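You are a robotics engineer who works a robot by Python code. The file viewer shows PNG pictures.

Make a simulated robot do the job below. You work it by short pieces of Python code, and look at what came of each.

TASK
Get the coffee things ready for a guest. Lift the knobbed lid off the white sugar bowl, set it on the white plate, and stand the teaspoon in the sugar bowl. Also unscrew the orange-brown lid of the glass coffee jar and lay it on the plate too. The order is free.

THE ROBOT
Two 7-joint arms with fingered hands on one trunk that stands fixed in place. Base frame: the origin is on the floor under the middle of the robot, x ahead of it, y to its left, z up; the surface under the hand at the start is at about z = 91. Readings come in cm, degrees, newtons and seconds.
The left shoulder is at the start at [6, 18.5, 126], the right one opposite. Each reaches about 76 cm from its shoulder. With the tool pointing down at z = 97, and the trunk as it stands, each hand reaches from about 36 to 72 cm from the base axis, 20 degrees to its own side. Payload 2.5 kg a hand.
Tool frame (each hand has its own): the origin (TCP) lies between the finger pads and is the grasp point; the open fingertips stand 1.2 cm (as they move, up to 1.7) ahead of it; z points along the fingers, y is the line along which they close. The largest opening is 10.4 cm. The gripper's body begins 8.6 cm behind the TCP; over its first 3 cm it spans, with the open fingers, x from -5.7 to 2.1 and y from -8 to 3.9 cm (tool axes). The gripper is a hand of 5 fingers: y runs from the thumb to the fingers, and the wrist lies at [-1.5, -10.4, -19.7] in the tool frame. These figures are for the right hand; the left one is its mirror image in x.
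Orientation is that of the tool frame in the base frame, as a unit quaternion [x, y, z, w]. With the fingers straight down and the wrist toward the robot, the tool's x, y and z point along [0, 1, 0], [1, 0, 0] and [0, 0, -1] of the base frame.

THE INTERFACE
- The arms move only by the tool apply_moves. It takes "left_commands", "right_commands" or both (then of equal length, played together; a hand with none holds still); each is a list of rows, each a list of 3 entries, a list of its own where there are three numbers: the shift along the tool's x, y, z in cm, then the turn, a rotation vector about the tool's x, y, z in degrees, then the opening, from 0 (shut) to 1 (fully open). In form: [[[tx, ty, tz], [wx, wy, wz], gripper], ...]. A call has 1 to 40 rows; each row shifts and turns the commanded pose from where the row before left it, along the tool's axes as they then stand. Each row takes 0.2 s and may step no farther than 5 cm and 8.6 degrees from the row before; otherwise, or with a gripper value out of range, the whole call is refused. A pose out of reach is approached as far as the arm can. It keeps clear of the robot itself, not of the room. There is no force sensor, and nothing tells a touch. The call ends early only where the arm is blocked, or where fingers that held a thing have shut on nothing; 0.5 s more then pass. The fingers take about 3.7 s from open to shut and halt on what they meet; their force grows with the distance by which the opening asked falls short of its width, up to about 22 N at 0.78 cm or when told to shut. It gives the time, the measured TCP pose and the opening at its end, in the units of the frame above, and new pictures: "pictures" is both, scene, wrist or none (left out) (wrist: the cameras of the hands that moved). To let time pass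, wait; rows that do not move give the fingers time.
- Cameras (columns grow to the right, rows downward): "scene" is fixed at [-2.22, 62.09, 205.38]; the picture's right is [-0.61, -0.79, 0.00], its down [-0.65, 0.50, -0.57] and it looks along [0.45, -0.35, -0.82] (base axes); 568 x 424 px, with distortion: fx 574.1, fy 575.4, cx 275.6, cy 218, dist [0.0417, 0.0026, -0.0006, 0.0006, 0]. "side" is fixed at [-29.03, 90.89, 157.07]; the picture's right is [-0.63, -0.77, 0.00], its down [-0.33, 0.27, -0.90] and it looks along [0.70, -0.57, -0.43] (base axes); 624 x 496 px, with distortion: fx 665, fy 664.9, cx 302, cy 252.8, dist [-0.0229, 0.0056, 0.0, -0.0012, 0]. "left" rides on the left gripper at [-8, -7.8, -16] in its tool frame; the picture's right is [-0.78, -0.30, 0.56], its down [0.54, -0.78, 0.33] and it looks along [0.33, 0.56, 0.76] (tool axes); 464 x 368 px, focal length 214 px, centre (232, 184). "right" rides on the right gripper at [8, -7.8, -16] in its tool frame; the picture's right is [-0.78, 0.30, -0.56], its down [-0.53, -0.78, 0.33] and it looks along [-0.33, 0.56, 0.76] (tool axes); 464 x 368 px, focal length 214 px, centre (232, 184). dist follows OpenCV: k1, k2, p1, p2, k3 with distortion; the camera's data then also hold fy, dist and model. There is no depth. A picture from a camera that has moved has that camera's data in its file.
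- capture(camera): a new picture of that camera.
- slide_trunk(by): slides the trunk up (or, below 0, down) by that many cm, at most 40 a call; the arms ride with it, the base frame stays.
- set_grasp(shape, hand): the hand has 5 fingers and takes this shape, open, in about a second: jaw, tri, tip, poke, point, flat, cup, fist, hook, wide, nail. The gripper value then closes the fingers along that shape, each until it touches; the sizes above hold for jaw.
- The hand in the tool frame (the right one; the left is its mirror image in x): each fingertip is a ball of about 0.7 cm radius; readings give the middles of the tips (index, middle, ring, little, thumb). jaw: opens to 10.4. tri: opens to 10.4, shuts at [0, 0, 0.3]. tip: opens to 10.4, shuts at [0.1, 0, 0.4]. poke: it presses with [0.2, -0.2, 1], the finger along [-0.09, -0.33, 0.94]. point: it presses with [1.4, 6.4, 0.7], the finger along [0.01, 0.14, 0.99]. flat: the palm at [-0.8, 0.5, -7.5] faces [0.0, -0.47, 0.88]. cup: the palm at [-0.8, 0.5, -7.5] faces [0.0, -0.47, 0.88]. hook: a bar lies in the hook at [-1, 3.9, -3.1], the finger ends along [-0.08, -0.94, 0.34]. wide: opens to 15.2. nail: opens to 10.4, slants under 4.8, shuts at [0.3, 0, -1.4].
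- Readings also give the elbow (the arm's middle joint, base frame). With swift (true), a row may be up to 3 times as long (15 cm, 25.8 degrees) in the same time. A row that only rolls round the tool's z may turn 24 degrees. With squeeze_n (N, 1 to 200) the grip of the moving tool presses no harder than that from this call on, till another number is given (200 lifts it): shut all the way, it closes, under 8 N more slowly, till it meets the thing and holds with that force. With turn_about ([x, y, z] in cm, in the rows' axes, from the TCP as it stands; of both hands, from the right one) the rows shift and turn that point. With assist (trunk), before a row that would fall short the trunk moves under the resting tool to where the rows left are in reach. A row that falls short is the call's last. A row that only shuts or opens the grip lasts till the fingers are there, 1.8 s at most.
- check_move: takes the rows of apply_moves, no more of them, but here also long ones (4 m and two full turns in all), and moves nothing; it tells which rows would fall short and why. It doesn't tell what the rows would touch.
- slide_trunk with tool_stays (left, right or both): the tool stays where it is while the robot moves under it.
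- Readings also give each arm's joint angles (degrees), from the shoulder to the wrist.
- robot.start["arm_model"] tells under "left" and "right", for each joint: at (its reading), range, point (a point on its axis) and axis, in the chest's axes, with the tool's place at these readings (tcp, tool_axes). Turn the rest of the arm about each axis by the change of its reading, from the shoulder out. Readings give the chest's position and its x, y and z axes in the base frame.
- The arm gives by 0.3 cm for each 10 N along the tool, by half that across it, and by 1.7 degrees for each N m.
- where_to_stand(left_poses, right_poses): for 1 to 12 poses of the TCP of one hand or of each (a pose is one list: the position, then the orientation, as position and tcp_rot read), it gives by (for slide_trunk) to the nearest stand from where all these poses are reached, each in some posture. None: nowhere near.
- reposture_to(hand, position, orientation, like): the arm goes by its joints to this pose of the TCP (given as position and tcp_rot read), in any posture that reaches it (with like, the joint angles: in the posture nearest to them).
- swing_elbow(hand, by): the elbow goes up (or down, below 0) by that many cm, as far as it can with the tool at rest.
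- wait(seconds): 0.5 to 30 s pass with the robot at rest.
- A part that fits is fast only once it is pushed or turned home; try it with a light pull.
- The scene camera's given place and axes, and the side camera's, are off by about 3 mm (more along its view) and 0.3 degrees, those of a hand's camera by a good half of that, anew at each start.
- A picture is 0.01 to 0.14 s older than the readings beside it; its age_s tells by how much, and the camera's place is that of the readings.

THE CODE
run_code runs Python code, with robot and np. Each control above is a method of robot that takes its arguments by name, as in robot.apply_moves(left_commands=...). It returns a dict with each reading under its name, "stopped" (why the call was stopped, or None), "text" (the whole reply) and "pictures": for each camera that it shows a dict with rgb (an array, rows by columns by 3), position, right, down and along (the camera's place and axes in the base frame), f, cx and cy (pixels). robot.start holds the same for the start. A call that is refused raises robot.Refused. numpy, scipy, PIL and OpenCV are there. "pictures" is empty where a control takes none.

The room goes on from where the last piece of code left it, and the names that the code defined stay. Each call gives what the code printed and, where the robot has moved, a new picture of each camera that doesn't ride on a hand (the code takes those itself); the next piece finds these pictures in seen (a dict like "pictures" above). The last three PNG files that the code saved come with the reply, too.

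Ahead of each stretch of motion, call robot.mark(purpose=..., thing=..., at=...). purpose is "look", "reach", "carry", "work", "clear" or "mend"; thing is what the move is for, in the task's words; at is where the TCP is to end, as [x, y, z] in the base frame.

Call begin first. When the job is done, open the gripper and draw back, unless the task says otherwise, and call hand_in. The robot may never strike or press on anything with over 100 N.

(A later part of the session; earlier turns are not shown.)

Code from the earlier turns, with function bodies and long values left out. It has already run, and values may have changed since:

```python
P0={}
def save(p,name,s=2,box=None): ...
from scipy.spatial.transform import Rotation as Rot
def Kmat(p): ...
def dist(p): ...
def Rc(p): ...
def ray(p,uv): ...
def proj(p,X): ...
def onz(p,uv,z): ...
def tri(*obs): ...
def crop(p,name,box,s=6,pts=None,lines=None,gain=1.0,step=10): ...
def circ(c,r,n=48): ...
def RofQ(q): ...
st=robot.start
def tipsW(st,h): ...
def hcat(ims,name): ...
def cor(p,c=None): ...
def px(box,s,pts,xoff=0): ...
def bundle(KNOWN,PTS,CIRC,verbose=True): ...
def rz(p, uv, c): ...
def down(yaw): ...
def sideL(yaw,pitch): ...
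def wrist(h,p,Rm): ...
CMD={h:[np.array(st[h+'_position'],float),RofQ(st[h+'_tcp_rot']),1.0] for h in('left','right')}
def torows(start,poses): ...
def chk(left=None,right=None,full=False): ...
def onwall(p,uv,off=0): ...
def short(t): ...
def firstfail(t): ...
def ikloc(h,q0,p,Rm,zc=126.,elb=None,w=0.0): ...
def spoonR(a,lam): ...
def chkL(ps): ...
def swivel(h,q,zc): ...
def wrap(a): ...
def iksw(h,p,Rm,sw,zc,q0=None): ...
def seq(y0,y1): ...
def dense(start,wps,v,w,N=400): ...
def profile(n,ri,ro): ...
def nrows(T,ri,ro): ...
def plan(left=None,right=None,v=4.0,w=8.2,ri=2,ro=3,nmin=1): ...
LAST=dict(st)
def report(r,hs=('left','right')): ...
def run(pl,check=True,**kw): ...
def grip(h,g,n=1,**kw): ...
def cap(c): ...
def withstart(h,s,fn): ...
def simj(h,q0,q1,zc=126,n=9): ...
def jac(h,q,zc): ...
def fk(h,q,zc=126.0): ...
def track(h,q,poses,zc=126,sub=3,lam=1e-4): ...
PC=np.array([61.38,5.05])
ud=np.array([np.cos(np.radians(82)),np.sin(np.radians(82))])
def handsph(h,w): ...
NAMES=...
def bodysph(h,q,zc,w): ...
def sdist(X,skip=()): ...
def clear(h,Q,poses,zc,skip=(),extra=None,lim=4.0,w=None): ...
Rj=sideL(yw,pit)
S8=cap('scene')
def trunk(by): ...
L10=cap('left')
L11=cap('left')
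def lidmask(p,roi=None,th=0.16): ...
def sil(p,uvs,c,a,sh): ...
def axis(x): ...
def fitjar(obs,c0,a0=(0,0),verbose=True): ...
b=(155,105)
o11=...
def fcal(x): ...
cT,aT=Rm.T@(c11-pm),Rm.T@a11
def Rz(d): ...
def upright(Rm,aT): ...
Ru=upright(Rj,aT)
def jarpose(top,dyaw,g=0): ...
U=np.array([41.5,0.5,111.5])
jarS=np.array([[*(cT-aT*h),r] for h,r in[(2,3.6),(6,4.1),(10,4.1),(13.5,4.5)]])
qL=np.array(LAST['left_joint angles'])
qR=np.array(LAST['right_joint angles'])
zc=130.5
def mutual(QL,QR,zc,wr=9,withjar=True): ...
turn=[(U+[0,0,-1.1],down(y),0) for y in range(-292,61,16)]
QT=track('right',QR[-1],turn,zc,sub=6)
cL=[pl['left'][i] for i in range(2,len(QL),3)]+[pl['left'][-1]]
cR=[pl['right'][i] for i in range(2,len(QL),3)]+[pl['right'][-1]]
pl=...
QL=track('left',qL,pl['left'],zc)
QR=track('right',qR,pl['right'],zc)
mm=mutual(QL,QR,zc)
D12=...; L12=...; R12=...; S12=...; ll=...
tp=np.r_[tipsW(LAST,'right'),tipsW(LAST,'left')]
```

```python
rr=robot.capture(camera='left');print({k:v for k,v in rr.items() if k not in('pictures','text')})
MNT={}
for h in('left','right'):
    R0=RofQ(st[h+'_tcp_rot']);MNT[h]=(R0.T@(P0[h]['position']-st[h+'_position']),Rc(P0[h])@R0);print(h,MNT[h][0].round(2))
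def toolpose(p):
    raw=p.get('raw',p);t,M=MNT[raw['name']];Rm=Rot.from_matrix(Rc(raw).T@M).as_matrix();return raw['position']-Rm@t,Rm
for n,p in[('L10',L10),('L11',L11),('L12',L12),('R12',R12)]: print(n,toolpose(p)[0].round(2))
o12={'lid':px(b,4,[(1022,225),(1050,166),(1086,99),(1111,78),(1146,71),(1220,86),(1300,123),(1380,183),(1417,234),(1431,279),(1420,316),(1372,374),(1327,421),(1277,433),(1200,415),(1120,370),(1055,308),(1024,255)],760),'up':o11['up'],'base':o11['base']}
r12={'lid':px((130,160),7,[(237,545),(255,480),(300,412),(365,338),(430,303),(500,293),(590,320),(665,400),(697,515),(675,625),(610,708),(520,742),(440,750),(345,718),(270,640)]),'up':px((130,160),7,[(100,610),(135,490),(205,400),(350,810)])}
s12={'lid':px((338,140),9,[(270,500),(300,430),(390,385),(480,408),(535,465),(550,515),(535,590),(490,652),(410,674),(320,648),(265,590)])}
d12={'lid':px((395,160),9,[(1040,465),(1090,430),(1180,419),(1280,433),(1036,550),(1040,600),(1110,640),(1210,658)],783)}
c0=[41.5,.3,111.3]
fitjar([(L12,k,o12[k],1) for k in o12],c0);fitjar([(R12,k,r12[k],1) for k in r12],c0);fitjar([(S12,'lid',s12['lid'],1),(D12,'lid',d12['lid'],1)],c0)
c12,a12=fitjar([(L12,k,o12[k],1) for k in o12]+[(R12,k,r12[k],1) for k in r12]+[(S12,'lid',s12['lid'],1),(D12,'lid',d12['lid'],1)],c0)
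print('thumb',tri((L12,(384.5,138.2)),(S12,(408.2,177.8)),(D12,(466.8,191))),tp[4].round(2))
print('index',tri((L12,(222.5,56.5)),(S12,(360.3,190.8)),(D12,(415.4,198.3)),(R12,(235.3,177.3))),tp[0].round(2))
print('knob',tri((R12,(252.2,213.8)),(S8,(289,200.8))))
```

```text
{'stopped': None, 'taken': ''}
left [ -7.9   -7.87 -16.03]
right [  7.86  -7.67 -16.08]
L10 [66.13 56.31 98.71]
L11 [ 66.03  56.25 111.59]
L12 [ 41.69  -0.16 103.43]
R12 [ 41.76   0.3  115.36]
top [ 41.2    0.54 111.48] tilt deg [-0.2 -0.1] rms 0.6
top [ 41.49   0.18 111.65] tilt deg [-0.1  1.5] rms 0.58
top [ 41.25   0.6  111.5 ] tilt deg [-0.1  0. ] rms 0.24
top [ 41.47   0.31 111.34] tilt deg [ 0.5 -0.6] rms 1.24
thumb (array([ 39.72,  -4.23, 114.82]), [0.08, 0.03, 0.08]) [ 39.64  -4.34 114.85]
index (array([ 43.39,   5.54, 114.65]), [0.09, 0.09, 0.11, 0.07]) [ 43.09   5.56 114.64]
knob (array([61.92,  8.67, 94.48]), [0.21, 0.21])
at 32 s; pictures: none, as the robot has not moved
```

```python
for h,sg in(('left',-1),('right',1)): MNT[h]=(np.array([8.*sg,-7.8,-16]),MNT[h][1])
c12=np.array([41.25,0.54,111.48]);pm,Rm=toolpose(L12);cT,aT=Rm.T@(c12-pm),Rm.T@np.array([0,0,1.]);print(pm,cT,aT)
kp=[pm+Rm@np.array(v) for v in[(-2.4,4.2,-7),(-2.4,2,-8.5),(-2.4,0,-9.5),(-2.4,-2,-11),(-2.4,-4,-9)]];print(np.round(kp,1))
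hcat([crop(S12,None,(338,185,405,255),10,gain=1.6,pts=kp),crop(D12,None,(390,200,465,275),10,gain=1.8,pts=kp)],'a.png')
hcat([crop(R12,None,(120,125,240,235),6,gain=1.6,pts=kp),crop(L12,None,(80,120,240,280),4,gain=1.5,pts=kp)],'b.png')
```

```text
[ 41.61576539  -0.10225537 103.34651671] [-6.90794678  0.64723379 -4.30826954] [-0.88514817  0.11030996 -0.45204472]
[[ 44.3   5.6 109.1]
 [ 41.8   6.5 109.5]
 [ 39.7   7.  109.8]
 [ 37.4   8.  110.2]
 [ 35.8   5.9 109.1]]
at 32 s; pictures: a.png, b.png
```

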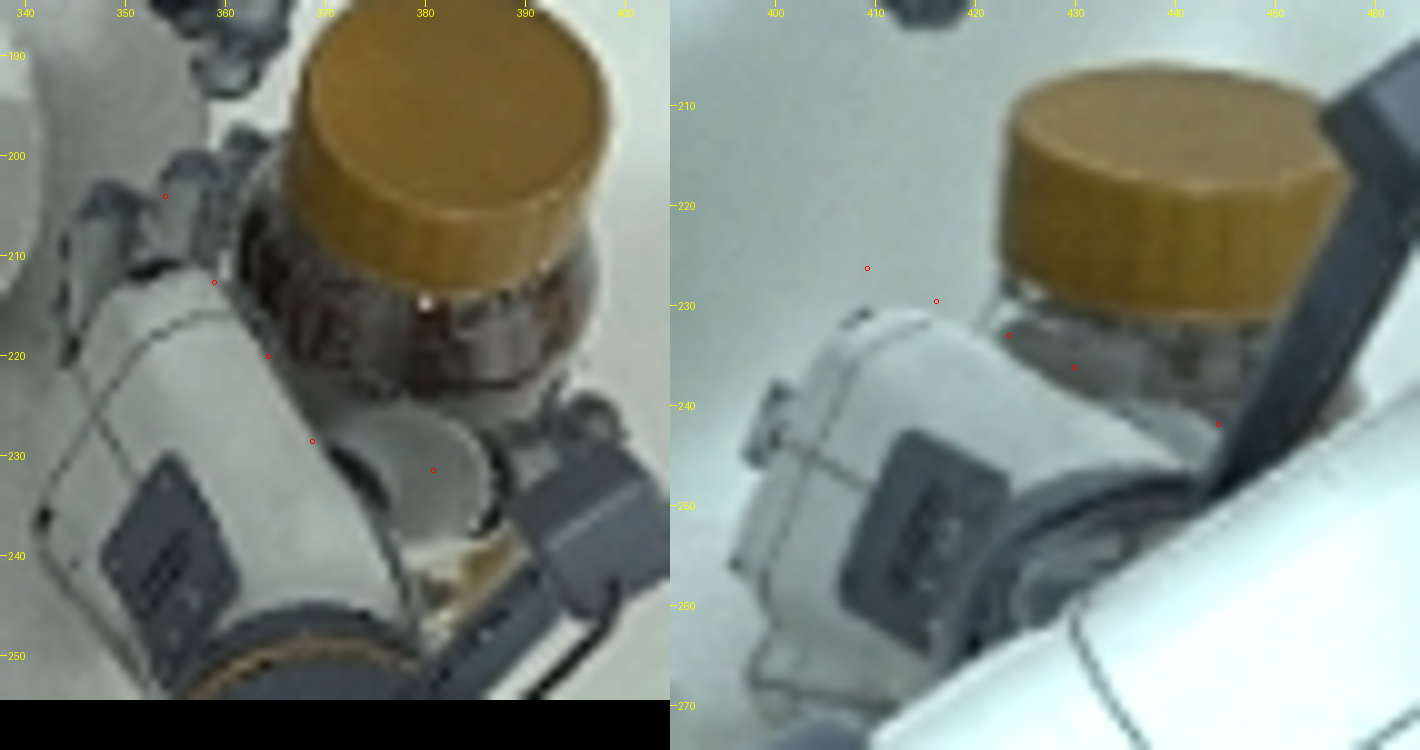

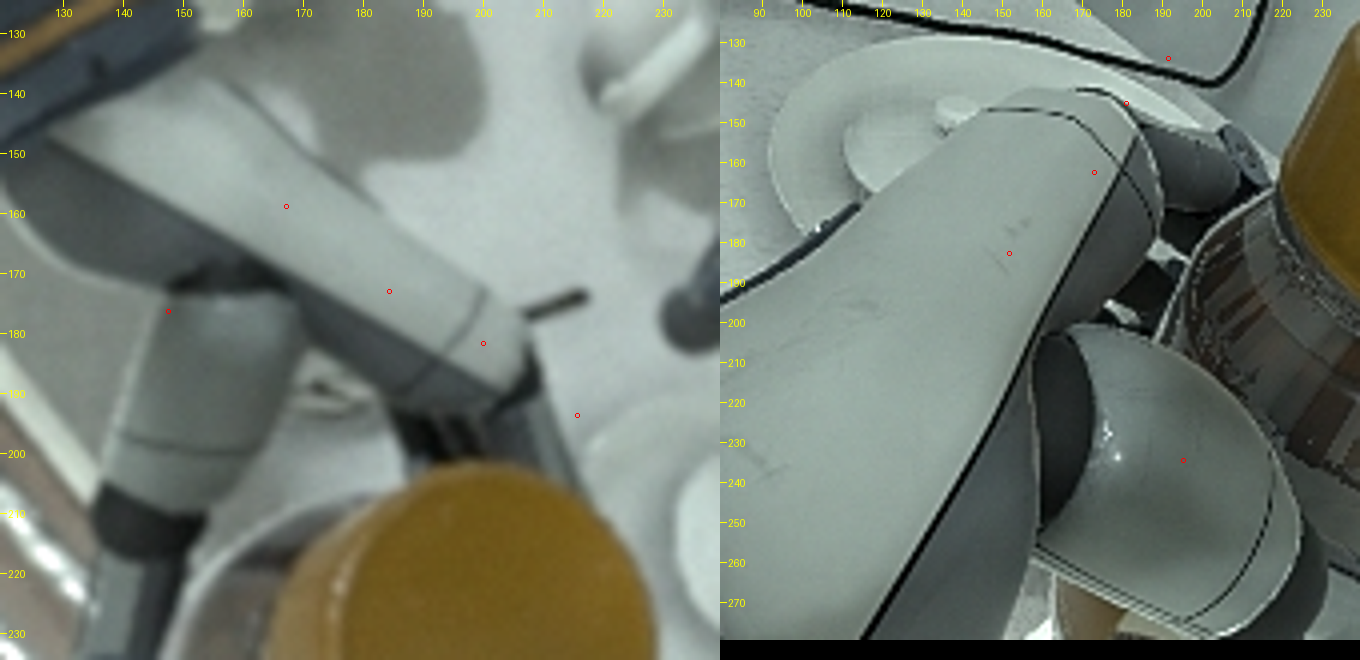

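```python
Y0=-292;C0=np.array([40.98,0.45,110.55]);OFF=0.35
p0=C0+OFF*down(Y0)[:,0]
robot.mark(purpose='reach',thing='orange-brown lid of the coffee jar',at=p0.round(2).tolist())
pl=plan(right=[(p0+[0,0,2.2],down(Y0),.8),(p0,down(Y0),.75)],v=1.8,ri=1,ro=2)
pl['right']+=[(p0,down(Y0),0.0)]
r=run(pl,squeeze_n=200);report(r,['left'])
L13=cap('left');R13=cap('right');D13=cap('side')
hcat([crop(L12,None,(150,60,380,325),3,gain=1.6,step=20),crop(L13,None,(150,60,380,325),3,gain=1.6,step=20)],'a.png')
hcat([crop(R13,None,(150,150,320,310),4,gain=1.6,step=20),crop(D13,None,(390,170,490,270),7,gain=1.8)],'b.png')
```

```text
rows 6
t 35.3 stopped: None chest [0.06, -0.08, 130.49]
right [ 40.81   0.52 110.52] err [ 0.15 -0.06 -0.03] rot [-0.2   0.16  0.1 ] w 5.45 
  q [131.6, 19.3, -143.2, 110.5, -31.9, 13.7, 149.2] elbow [26.27, -26.37, 146.59] 
  tips [[0.58, 3.47, 0.35], [-1.13, 3.68, 0.33], [-2.7, 3.14, 0.0], [-4.34, 3.23, -1.15], [0.04, -3.48, 0.31]]
t 35.3 stopped: None chest [0.06, -0.08, 130.49]
left [ 41.78  -0.25 103.38] err [ 0.06  0.12 -0.09] rot [-0.    0.16 -0.21] w 7.61 
  q [35.0, 52.3, -77.0, 119.8, -28.4, -29.3, 149.5] elbow [16.58, 38.9, 116.07] 
  tips [[-0.57, 4.01, 0.35], [1.03, 3.86, 0.33], [2.74, 3.6, 0.05], [4.33, 3.95, -1.24], [0.1, -4.53, 0.42]]
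at 35 s; pictures: scene, side, a.png, b.png
```

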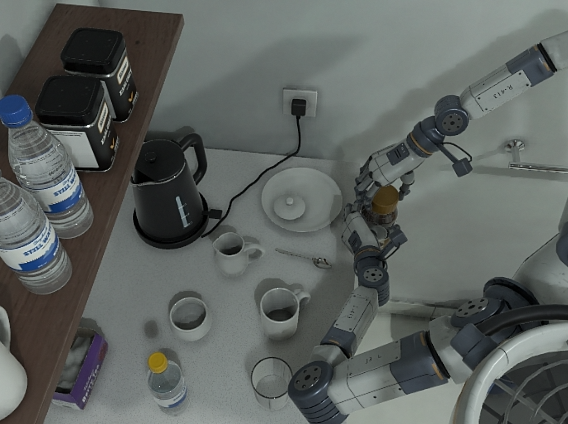

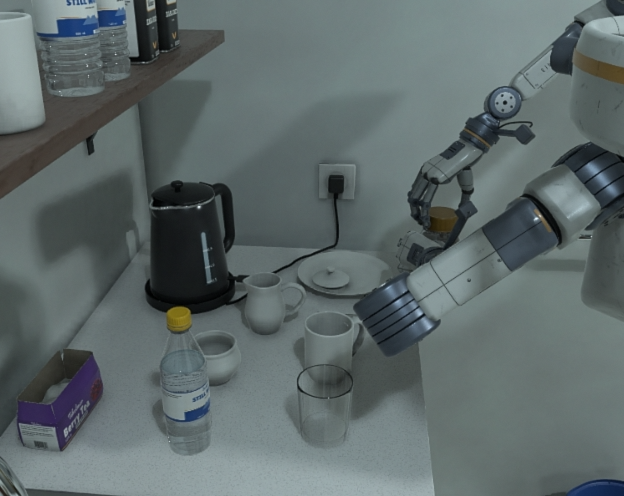

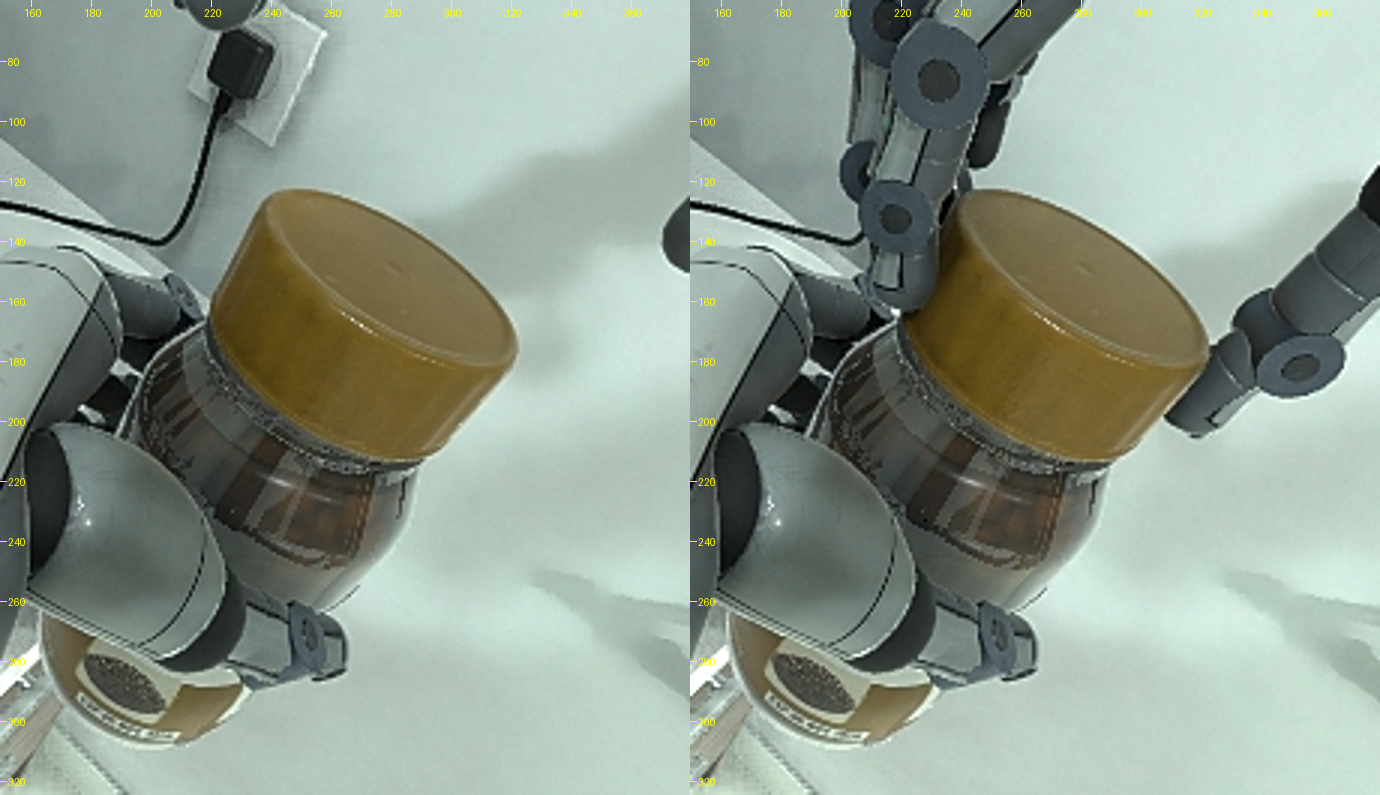

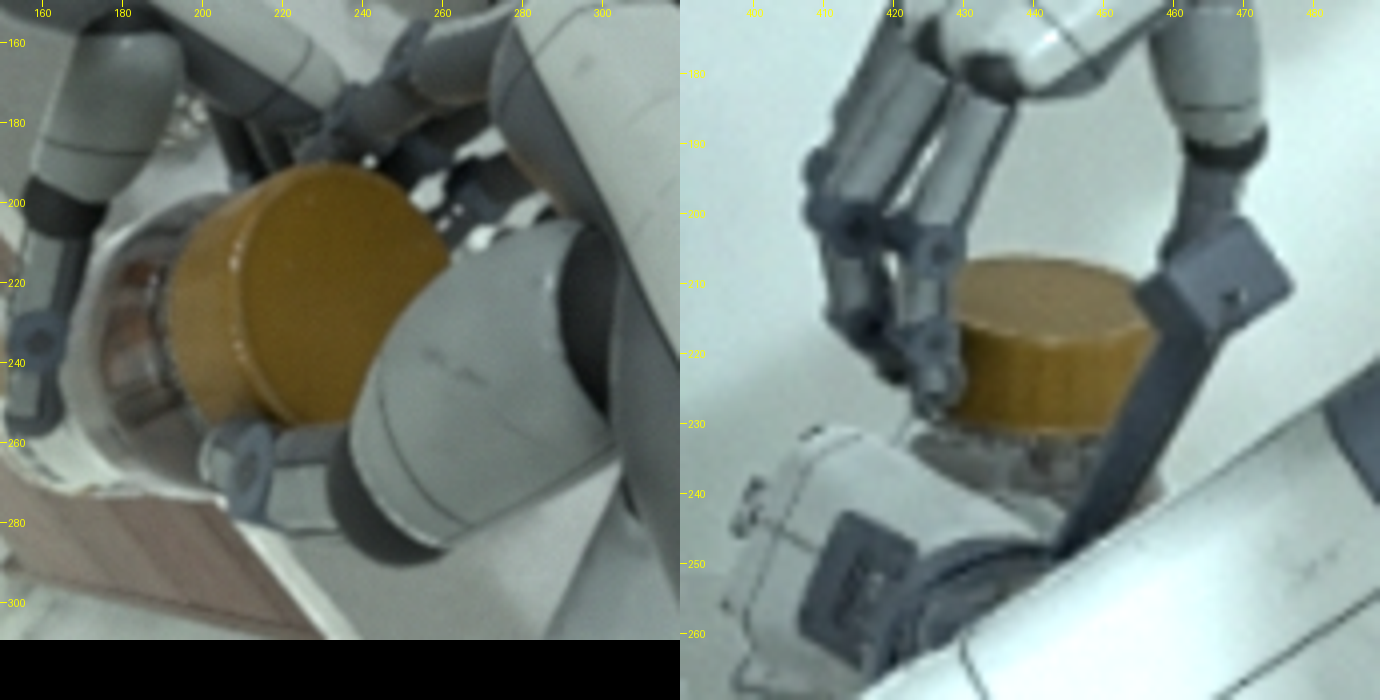

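```python
C1=np.array([41.15,0.47,110.55])
def turnplan(y0,y1,z0,z1,step=7.5,ri=3,ro=2):
    n=nrows(abs(y1-y0)/step,ri,ro);pr=np.cumsum(profile(n,ri,ro));pr/=pr[-1];out=[]
    for t in pr:
        y=y0+(y1-y0)*t;k=np.clip((y-Y0)/90,0,1);c=C0+(C1-C0)*k;c[2]=z0+(z1-z0)*t
        out.append((c+OFF*down(y)[:,0],down(y),0.0))
    return {'right':out}
robot.mark(purpose='work',thing='orange-brown lid of the coffee jar',at=[41.0,0.7,111.0])
r=run(turnplan(Y0,-232,110.55,110.6,step=6.5));report(r,['left'])
L14=cap('left');R14=cap('right');D14=cap('side')
hcat([crop(L13,None,(150,60,380,325),3,gain=1.6,step=20),crop(L14,None,(150,60,380,325),3,gain=1.6,step=20)],'a.png')
hcat([crop(R13,None,(150,150,320,310),4,gain=1.6,step=20),crop(R14,None,(150,150,320,310),4,gain=1.6,step=20)],'b.png')
```

```text
rows 12
t 38.0 stopped: None chest [0.06, -0.07, 130.49]
right [ 40.91   0.15 110.62] err [ 0.09 -0.1   0.02] rot [-0.22  0.29  0.07] w 5.17 
  q [105.4, 19.2, -115.5, 76.5, -31.8, 69.9, 91.1] elbow [31.41, -25.78, 136.49] 
  tips [[0.6, 3.41, 0.44], [-1.04, 3.61, 0.4], [-2.73, 3.03, -0.02], [-4.26, 3.06, -1.25], [-0.16, -3.7, 0.32]]
t 38.0 stopped: None chest [0.06, -0.07, 130.49]
left [ 41.8   -0.19 103.39] err [ 0.08  0.18 -0.08] rot [-0.06  0.35 -0.06] w 7.59 
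  q [35.0, 52.4, -77.0, 119.9, -28.2, -29.4, 149.6] elbow [16.58, 38.9, 116.07] 
  tips [[-0.5, 4.09, 0.46], [1.21, 3.78, 0.43], [2.68, 3.62, -0.04], [4.33, 3.95, -1.24], [0.1, -4.53, 0.42]]
at 38 s; pictures: scene, side, a.png, b.png
```

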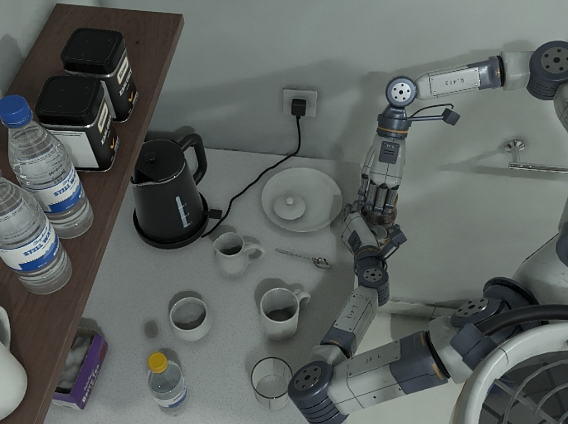

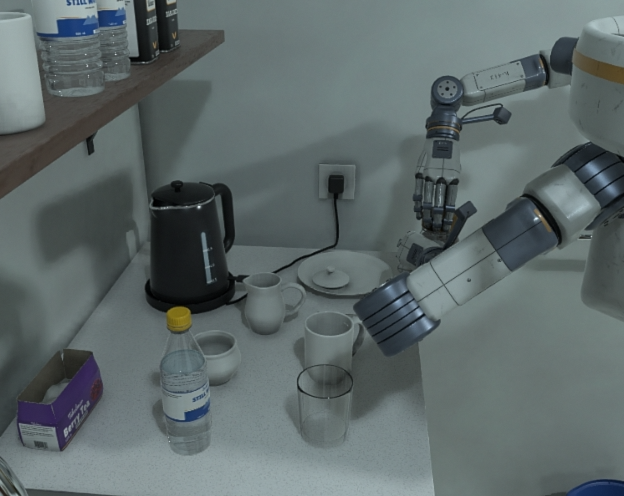

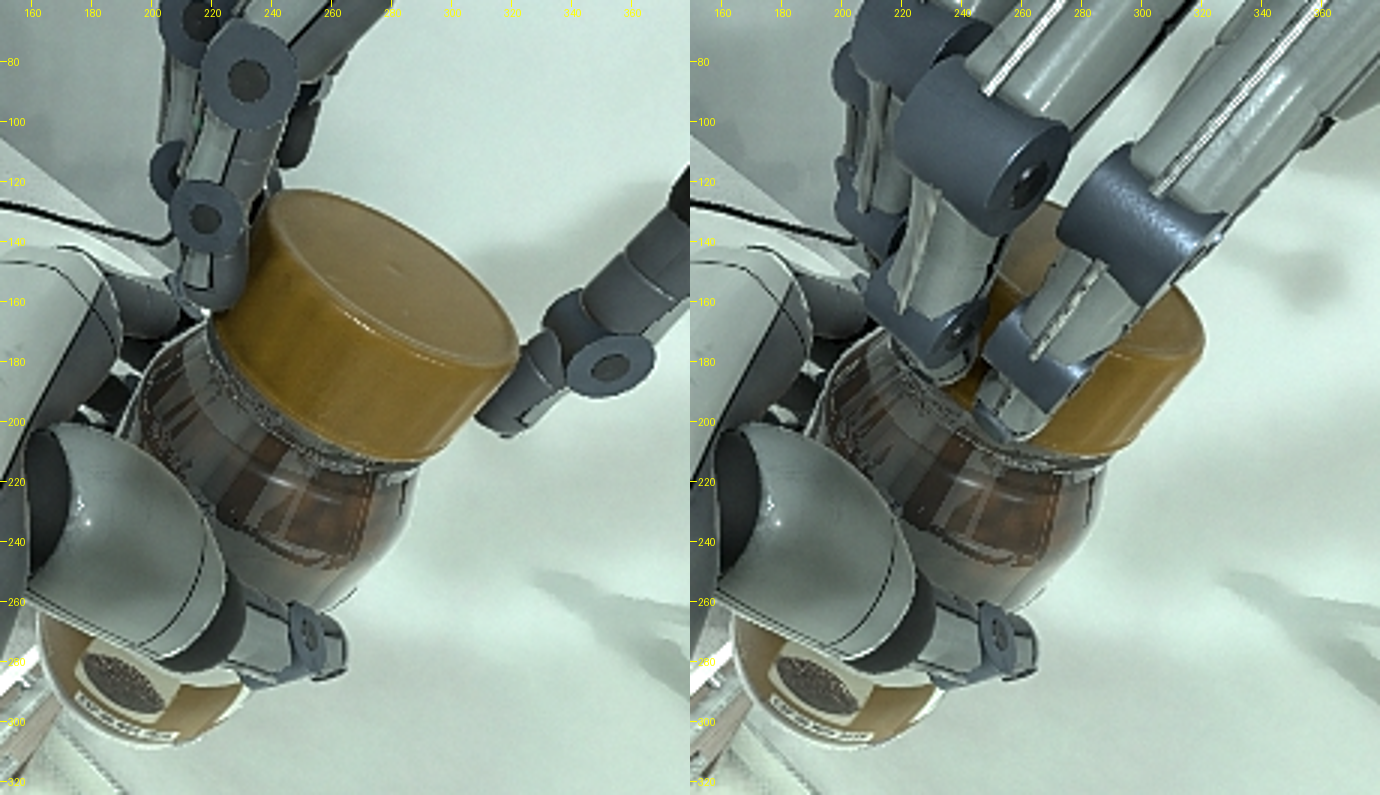

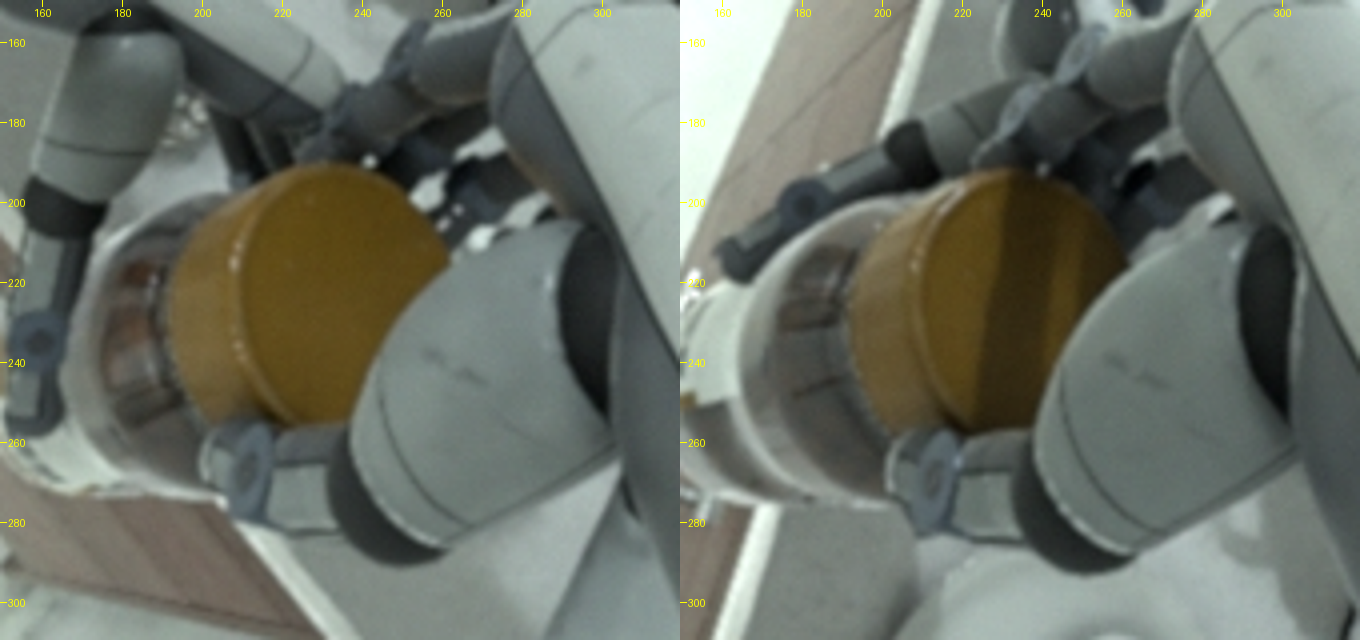

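```python
r=run(turnplan(-232,10,110.6,110.92,step=8.0,ri=2,ro=2))
if r: report(r,['left'])
L15=cap('left');R15=cap('right');D15=cap('side')
hcat([crop(L13,None,(155,90,345,320),4,gain=1.6,step=20),crop(L15,None,(155,90,345,320),4,gain=1.6,step=20)],'a.png')
hcat([crop(R13,None,(150,150,320,310),4,gain=1.6,step=20),crop(R15,None,(150,150,320,310),4,gain=1.6,step=20)],'b.png')
```

```text
rows 33
t 45.0 stopped: None chest [0.06, -0.08, 130.47]
right [ 41.37   0.92 110.95] err [0.28 0.11 0.03] rot [-0.13 -0.34  0.46] w 5.17 
  q [109.5, 23.0, -109.0, 120.2, -118.8, 71.1, -85.0] elbow [30.42, -27.5, 138.65] 
  tips [[0.6, 3.41, 0.44], [-1.14, 3.74, 0.44], [-2.73, 3.03, -0.02], [-4.26, 3.06, -1.25], [-0.08, -3.6, 0.27]]
t 45.0 stopped: None chest [0.06, -0.08, 130.47]
left [ 41.8   -0.27 103.35] err [ 0.08  0.1  -0.12] rot [ 0.08  0.17 -0.22] w 7.61 
  q [35.1, 52.3, -77.1, 119.9, -28.3, -29.5, 149.3] elbow [16.58, 38.9, 116.07] 
  tips [[-0.65, 3.89, 0.33], [1.12, 3.82, 0.43], [2.82, 3.47, 0.0], [4.33, 3.95, -1.24], [-0.06, -4.6, 0.4]]
at 45 s; pictures: scene, side, a.png, b.png
```

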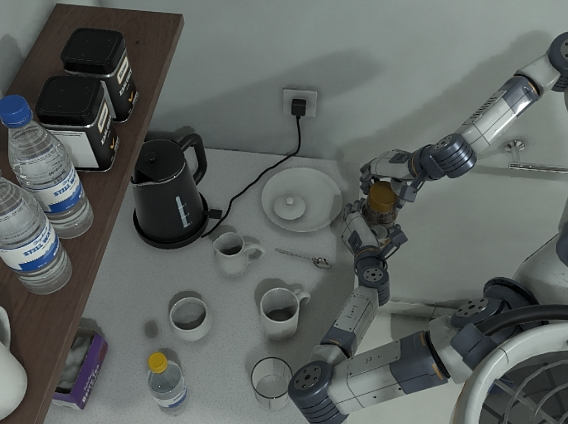

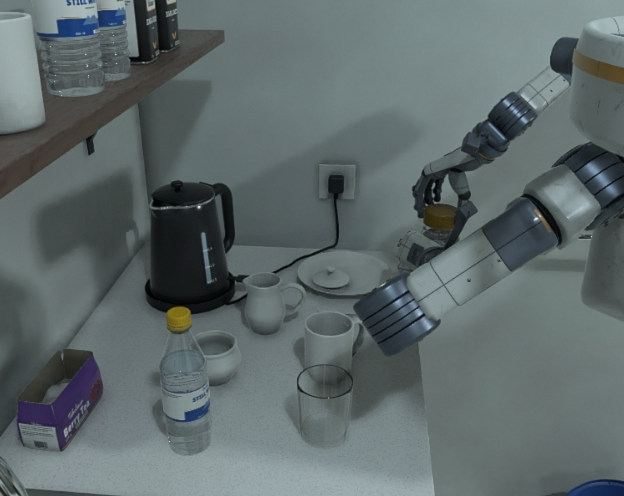

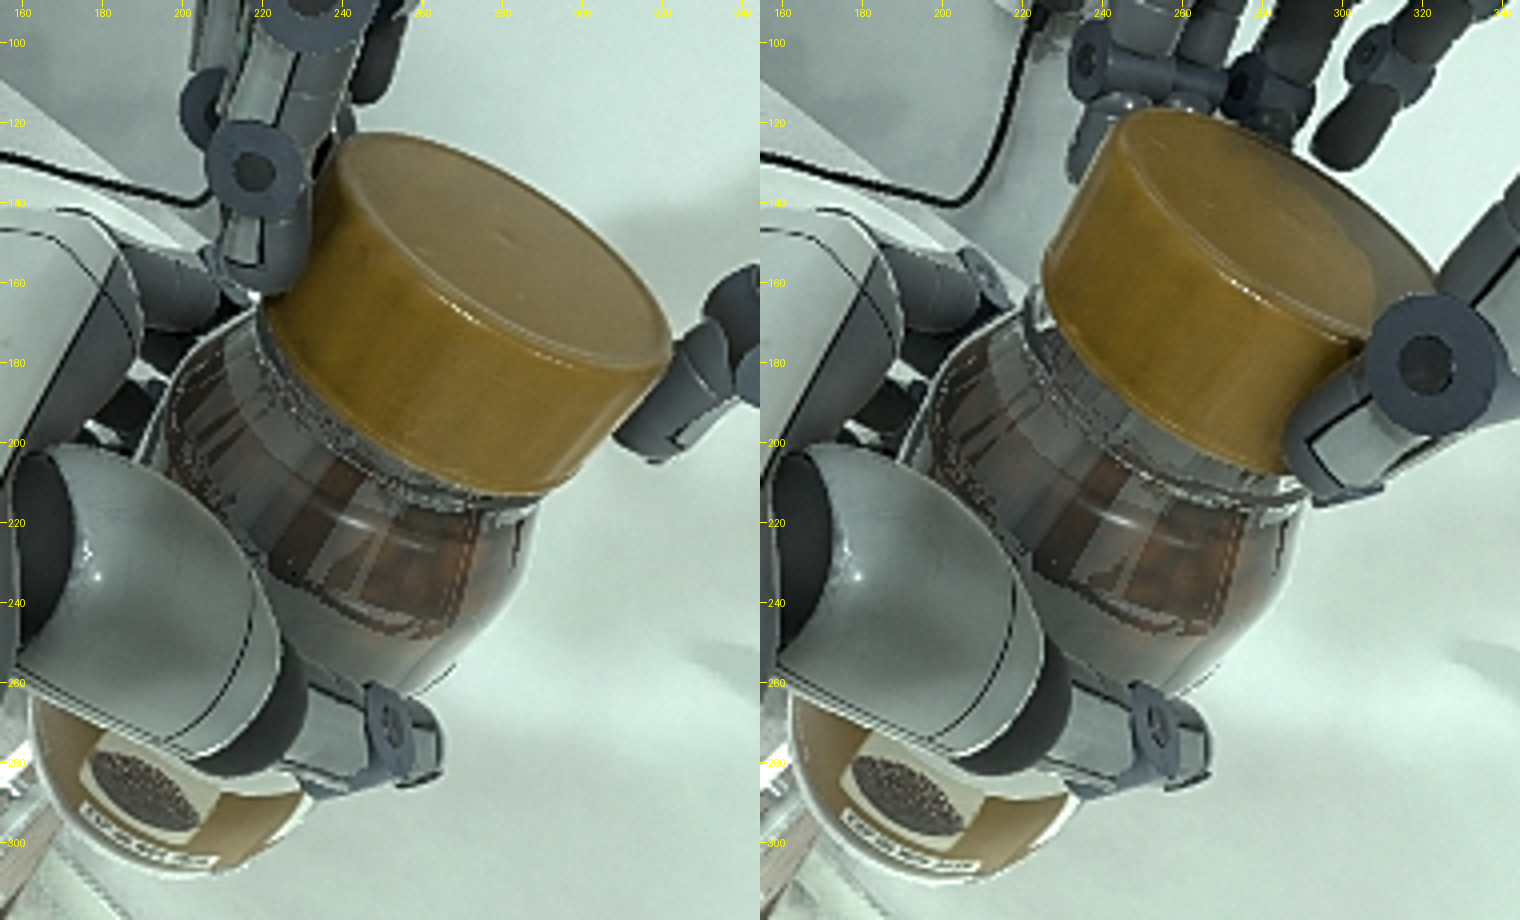

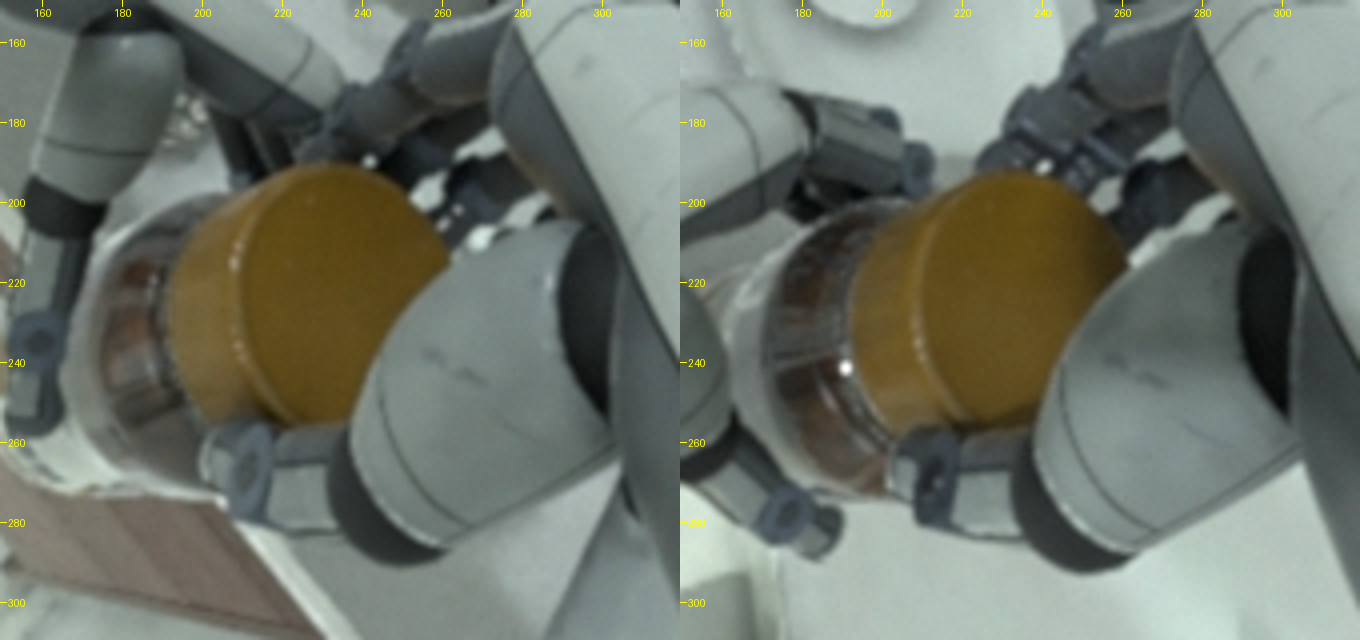

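```python
pl=turnplan(10,48,110.92,110.92,step=8.0,ri=1,ro=1)
n=len(pl['right'])
for i,ps in enumerate(pl['right']): t=(i+1)/n;ps[0][2]+=0.2*t+0.4*t**2
r=run(pl)
if r: report(r,['left'])
L16=cap('left');R16=cap('right')
hcat([crop(L15,None,(155,90,345,320),4,gain=1.6,step=20),crop(L16,None,(155,90,345,320),4,gain=1.6,step=20)],'a.png')
hcat([crop(R15,None,(150,150,320,310),4,gain=1.6,step=20),crop(R16,None,(150,150,320,310),4,gain=1.6,step=20)],'b.png')
```

```text
rows 6
t 46.7 stopped: None chest [0.06, -0.08, 130.47]
right [ 40.96   0.65 111.61] err [ 0.07 -0.05  0.09] rot [-0.11  0.04  0.16] w 5.17 
  q [109.5, 34.9, -110.2, 117.5, -105.0, 45.2, -136.4] elbow [28.33, -32.45, 137.58] 
  tips [[0.6, 3.41, 0.44], [-1.07, 3.62, 0.35], [-2.73, 3.03, -0.02], [-4.26, 3.06, -1.25], [0.0, -3.63, 0.32]]
t 46.7 stopped: None chest [0.06, -0.08, 130.47]
left [ 41.79  -0.26 103.37] err [ 0.07  0.11 -0.1 ] rot [ 0.03  0.21 -0.14] w 7.61 
  q [35.1, 52.3, -77.1, 119.9, -28.2, -29.4, 149.4] elbow [16.58, 38.9, 116.07] 
  tips [[-0.53, 4.02, 0.36], [1.12, 3.82, 0.43], [2.76, 3.61, 0.09], [4.33, 3.95, -1.24], [0.14, -4.59, 0.45]]
at 47 s; pictures: scene, side, a.png, b.png
```

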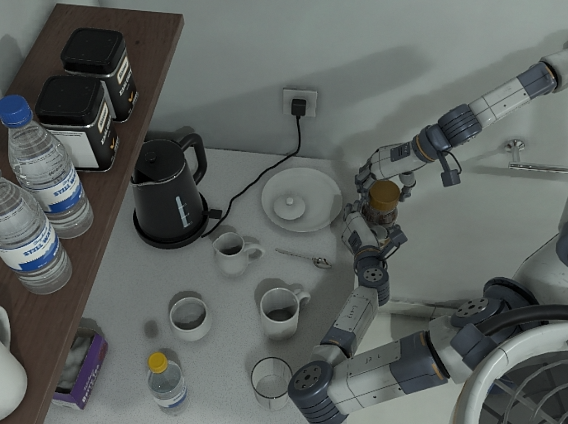

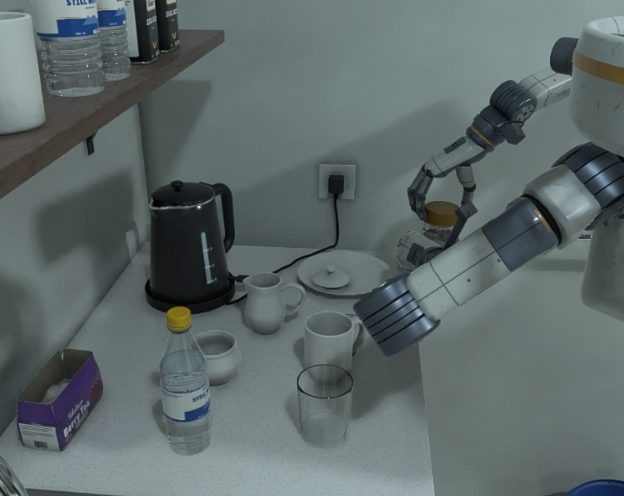

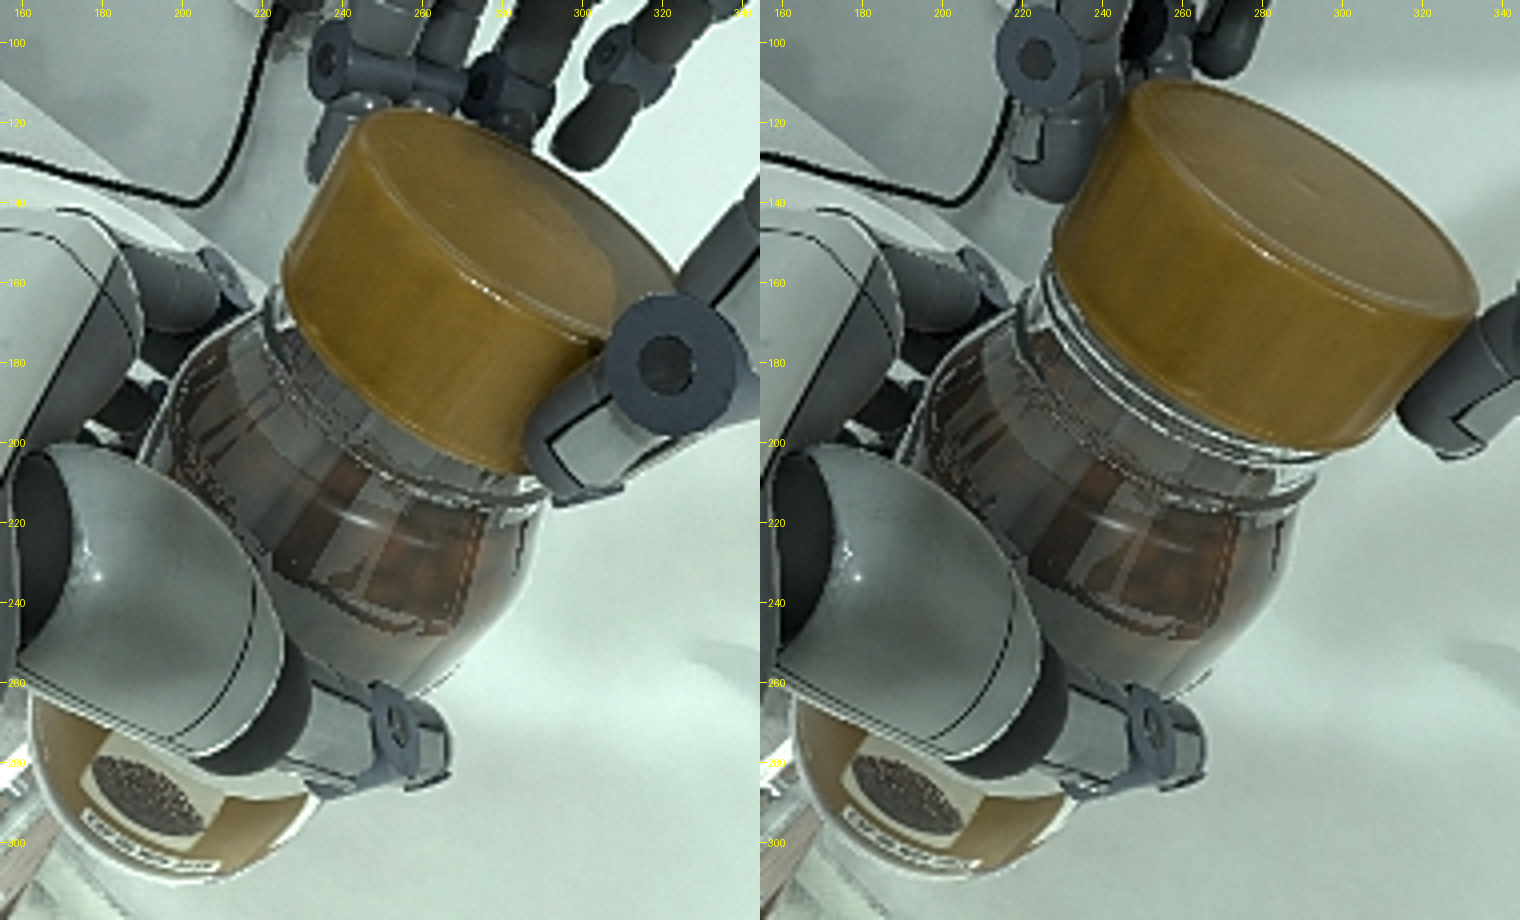

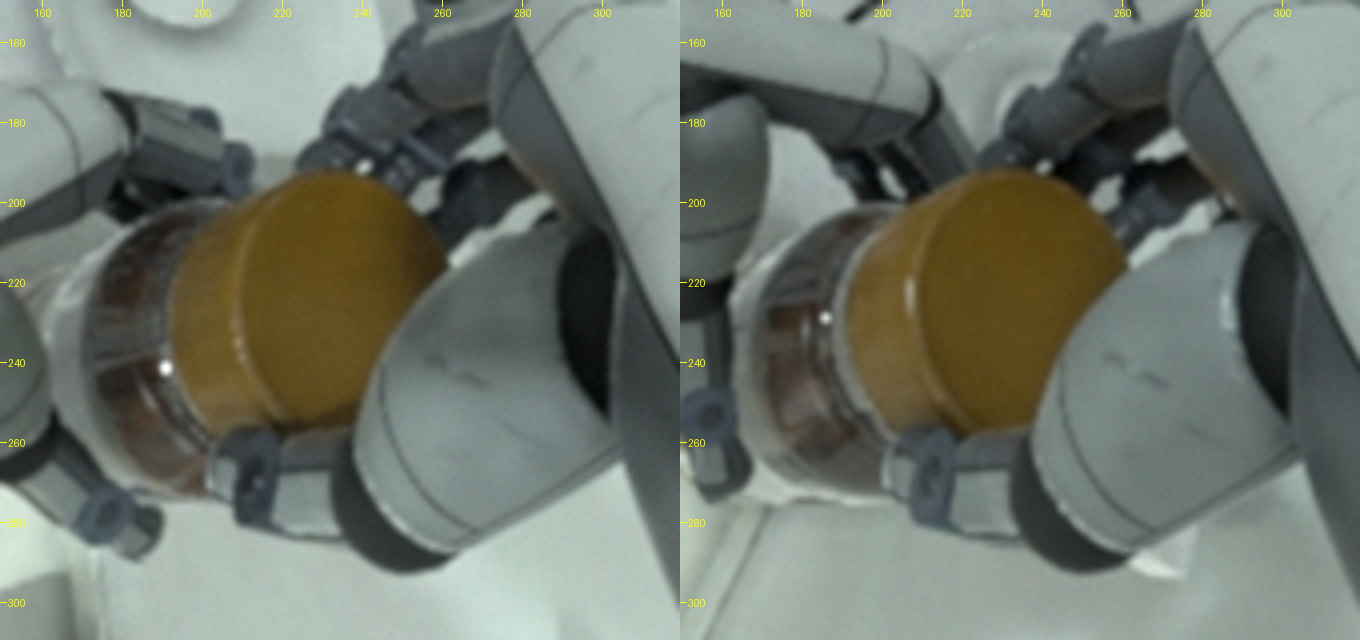

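```python
r16={'lid':px((150,150),4,[(846,310),(858,262),(890,222),(945,185),(1000,168),(1060,184),(1105,222),(1127,262),(862,375),(895,422)],680)}
c16,a16=fitjar([(R16,'lid',r16['lid'],1)],[41.2,.5,112.5])
o16={'lid':px((155,90),4,[(1053,235),(1085,170),(1125,103),(1170,81),(1240,95),(1330,140),(1420,212),(1468,268),(1478,305),(1400,410),(1350,447),(1290,445),(1210,415),(1130,357),(1070,290)],760)}
fitjar([(L16,'lid',o16['lid'],1)],[41.2,.5,112.5])
c16,a16=fitjar([(L16,'lid',o16['lid'],1),(R16,'lid',r16['lid'],1)],[41.2,.5,112.5])
pm,Rm=toolpose(R16);lT=Rm.T@(c16-pm);print('lid top in right tool',lT.round(2),pm)
S16=cap('scene');D16=cap('side')
print('sugar knob',tri((cor(R12['raw']),(252.2,213.8)),(S8,(289,200.8)),(L12,(138.5,146.8))))
JL=PC-3.95*ud;Rl=down(2);plid=np.r_[JL,95.2]-Rl@np.r_[lT[:2],0];print(JL,plid)
qL=np.array(LAST['left_joint angles']);qR=np.array(LAST['right_joint angles'])
pr0=CMD['right'][0]
A=plan(right=[(pr0+[0,0,3.2],down(48),0),([51,-3,112],down(24),0),(plid+[-1.2,-.4,5],down(5),0),(plid,Rl,0)],v=2.6,ri=2,ro=3)['right']
B=plan(left=[jarpose([46,13,117.5],-77),jarpose([57.5,33,122.5],-38),jarpose([65.55,55.85,120.4],0)],ri=3,ro=4,v=3.6)['left']
B=[(CMD['left'][0],CMD['left'][1],0)]*3+B;n=max(len(A),len(B));print(len(A),len(B));A+=[A[-1]]*(n-len(A));B+=[B[-1]]*(n-len(B));pl={'left':B,'right':A}
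print([a[0].round(1).tolist() for a in A[:8]])
QL=track('left',qL,B,zc);QR=track('right',qR,A,zc)
print(firstfail(chk(**pl)),QL[-1].round(0),QR[-1].round(0))
print(clear('left',QL,B,zc,skip=('jar','jarlid'),extra=jarS,w=7.7));print(clear('right',QR,A,zc,w=6));print(mutual(QL,QR,zc,6)[:14])
print('down',clear('left',[QL[-1]]*6,[B[-1]]*6,np.linspace(zc,zc-13,6),skip=('jar','jarlid'),w=7.7))
```

```text
top [ 41.3    0.23 111.88] tilt deg [-11.7  -3.6] rms 0.34
top [ 41.45   0.2  112.42] tilt deg [ 0.  -1.8] rms 0.56
top [ 41.42   0.21 112.43] tilt deg [ 0.3 -1.9] rms 0.68
lid top in right tool [-0.68 -0.05 -0.8 ] [ 40.93887189   0.69618218 111.63121231]
sugar knob (array([61.86,  8.79, 94.62]), [0.26, 0.22, 0.21])
[60.83026625  1.13844113] [60.85464513  1.82019406 95.2       ]
17 25
[[40.9, 0.7, 112.3], [40.9, 0.7, 113.9], [42.3, 0.0, 114.4], [44.5, -0.9, 114.0], [46.7, -1.8, 113.4], [48.9, -2.6, 112.8], [51.1, -3.0, 111.9], [53.1, -2.6, 110.6]]
None [ 69.  35. -60.  26.  -8. -49. 154.] [  81.   -2. -117.   44. -114.   43. -114.]
{'counter': (3.4, 'load', 2), 'jughandle': (2.6, 'load', 11), 'jug': (2.6, 'load', 12)}
{'slid': (2.3, 'finger', 24), 'counter': (3.0, 'finger', 16)}
[(-0.3, 'jar', 'finger'), (0.8, 'jar', 'finger'), (1.3, 'jar', 'thumb'), (1.4, 'jar', 'thumb'), (2.8, 'jar', 'thumb'), (5.3, 'jar', 'thumb'), (8.1, 'jar', 'thumb'), (9.2, 'jar', 'camera'), (7.8, 'jar', 'camera'), (7.1, 'jar', 'camera'), (7.3, 'jar', 'camera'), (8.3, 'jar', 'camera'), (9.7, 'thumb', 'camera'), (11.0, 'thumb', 'camera')]
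down {'box': (1.1, 'finger', 5), 'bowl': (2.6, 'flange', 5), 'jug': (3.6, 'wrist', 5)}
at 47 s; pictures: scene, side
```

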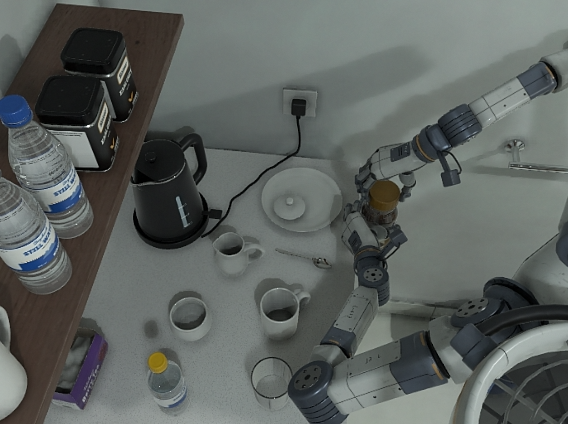

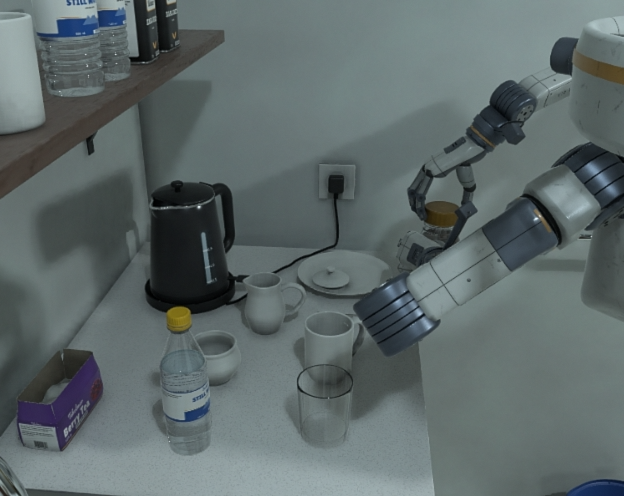

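```python
lT=np.array([-0.55,-0.05,-0.85]);plid=np.r_[JL,95.2]-Rl@np.r_[lT[:2],0]
A0=[(pr0+[0,0,.7],down(48),0),(pr0+[0,0,1.9],down(48),0),(pr0+[.1,0,3.1],down(48),0)]
A=A0+withstart('right',A0[-1],lambda:plan(right=[(pr0+[3,-1.3,3.6],down(42),0),([52,-3,111.5],down(22),0),(plid+[-1.2,-.4,5],down(5),0),(plid,Rl,0)],v=2.8,ri=1,ro=3))['right']
B=plan(left=[jarpose([46,13,117.5],-77),jarpose([57.5,33,122.5],-38),jarpose([65.55,55.85,120.4],0)],ri=3,ro=4,v=3.6)['left']
B=[(CMD['left'][0],CMD['left'][1],0)]*5+B;n=max(len(A),len(B));A+=[A[-1]]*(n-len(A));B+=[B[-1]]*(n-len(B));pl={'left':B,'right':A}
QL=track('left',qL,B,zc);QR=track('right',qR,A,zc);mm=mutual(QL,QR,zc,6);print(mm[:18])
if min(m[0] for m in mm[6:])>2.5:
    robot.mark(purpose='carry',thing='orange-brown lid of the coffee jar',at=[float(plid[0]),float(plid[1]),93.3])
    r=run(pl)
    L17=cap('left');R17=cap('right');S17=cap('scene');D17=cap('side')
    crop(R17,'a.png',(120,130,330,330),5,gain=1.8,lines=[circ([*PC,92.95],10),circ([*PC,91.6],7.3),circ([*JL,91.6],3.2)],step=20)
    hcat([crop(S17,None,(250,150,360,240),6,gain=1.5),crop(D17,None,(285,220,405,305),6,gain=1.7)],'b.png')
    hcat([crop(L16,None,(155,90,345,320),4,gain=1.6,step=20),crop(L17,None,(155,90,345,320),4,gain=1.8,step=20)],'c.png')
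```

```text
[(-0.4, 'jar', 'finger'), (0.4, 'jar', 'finger'), (1.3, 'jar', 'finger'), (1.7, 'jar', 'thumb'), (2.0, 'jar', 'thumb'), (2.5, 'jar', 'thumb'), (3.9, 'jar', 'thumb'), (6.2, 'jar', 'thumb'), (7.9, 'jar', 'thumb'), (6.1, 'jar', 'camera'), (4.6, 'jar', 'camera'), (4.1, 'jar', 'camera'), (4.9, 'jar', 'camera'), (6.4, 'jar', 'camera'), (7.8, 'thumb', 'camera'), (10.3, 'thumb', 'camera'), (13.4, 'thumb', 'camera'), (16.8, 'thumb', 'camera')]
rows 27
t 52.6 stopped: None chest [0.07, -0.04, 130.5]
left [ 66.23  56.21 112.22] err [ 0.1  -0.13 -0.3 ] rot [-0.18  0.16 -0.03] w 7.68 
  q [69.1, 34.0, -58.9, 25.0, -8.5, -49.4, 153.4] elbow [28.15, 32.25, 123.23] 
  tips [[-0.53, 4.02, 0.36], [1.12, 3.82, 0.43], [2.76, 3.61, 0.09], [4.33, 3.95, -1.24], [0.0, -4.6, 0.36]]
right [61.23  1.74 95.19] err [ 0.37  0.05 -0.01] rot [-0.24 -0.25  0.27] w 5.17 
  q [79.7, -2.2, -113.9, 42.6, -116.1, 43.6, -115.7] elbow [32.24, -15.58, 125.09] 
  tips [[0.6, 3.41, 0.44], [-1.07, 3.62, 0.35], [-2.73, 3.03, -0.02], [-4.26, 3.06, -1.25], [0.0, -3.63, 0.32]]
at 53 s; pictures: scene, side, a.png, b.png, c.png
```

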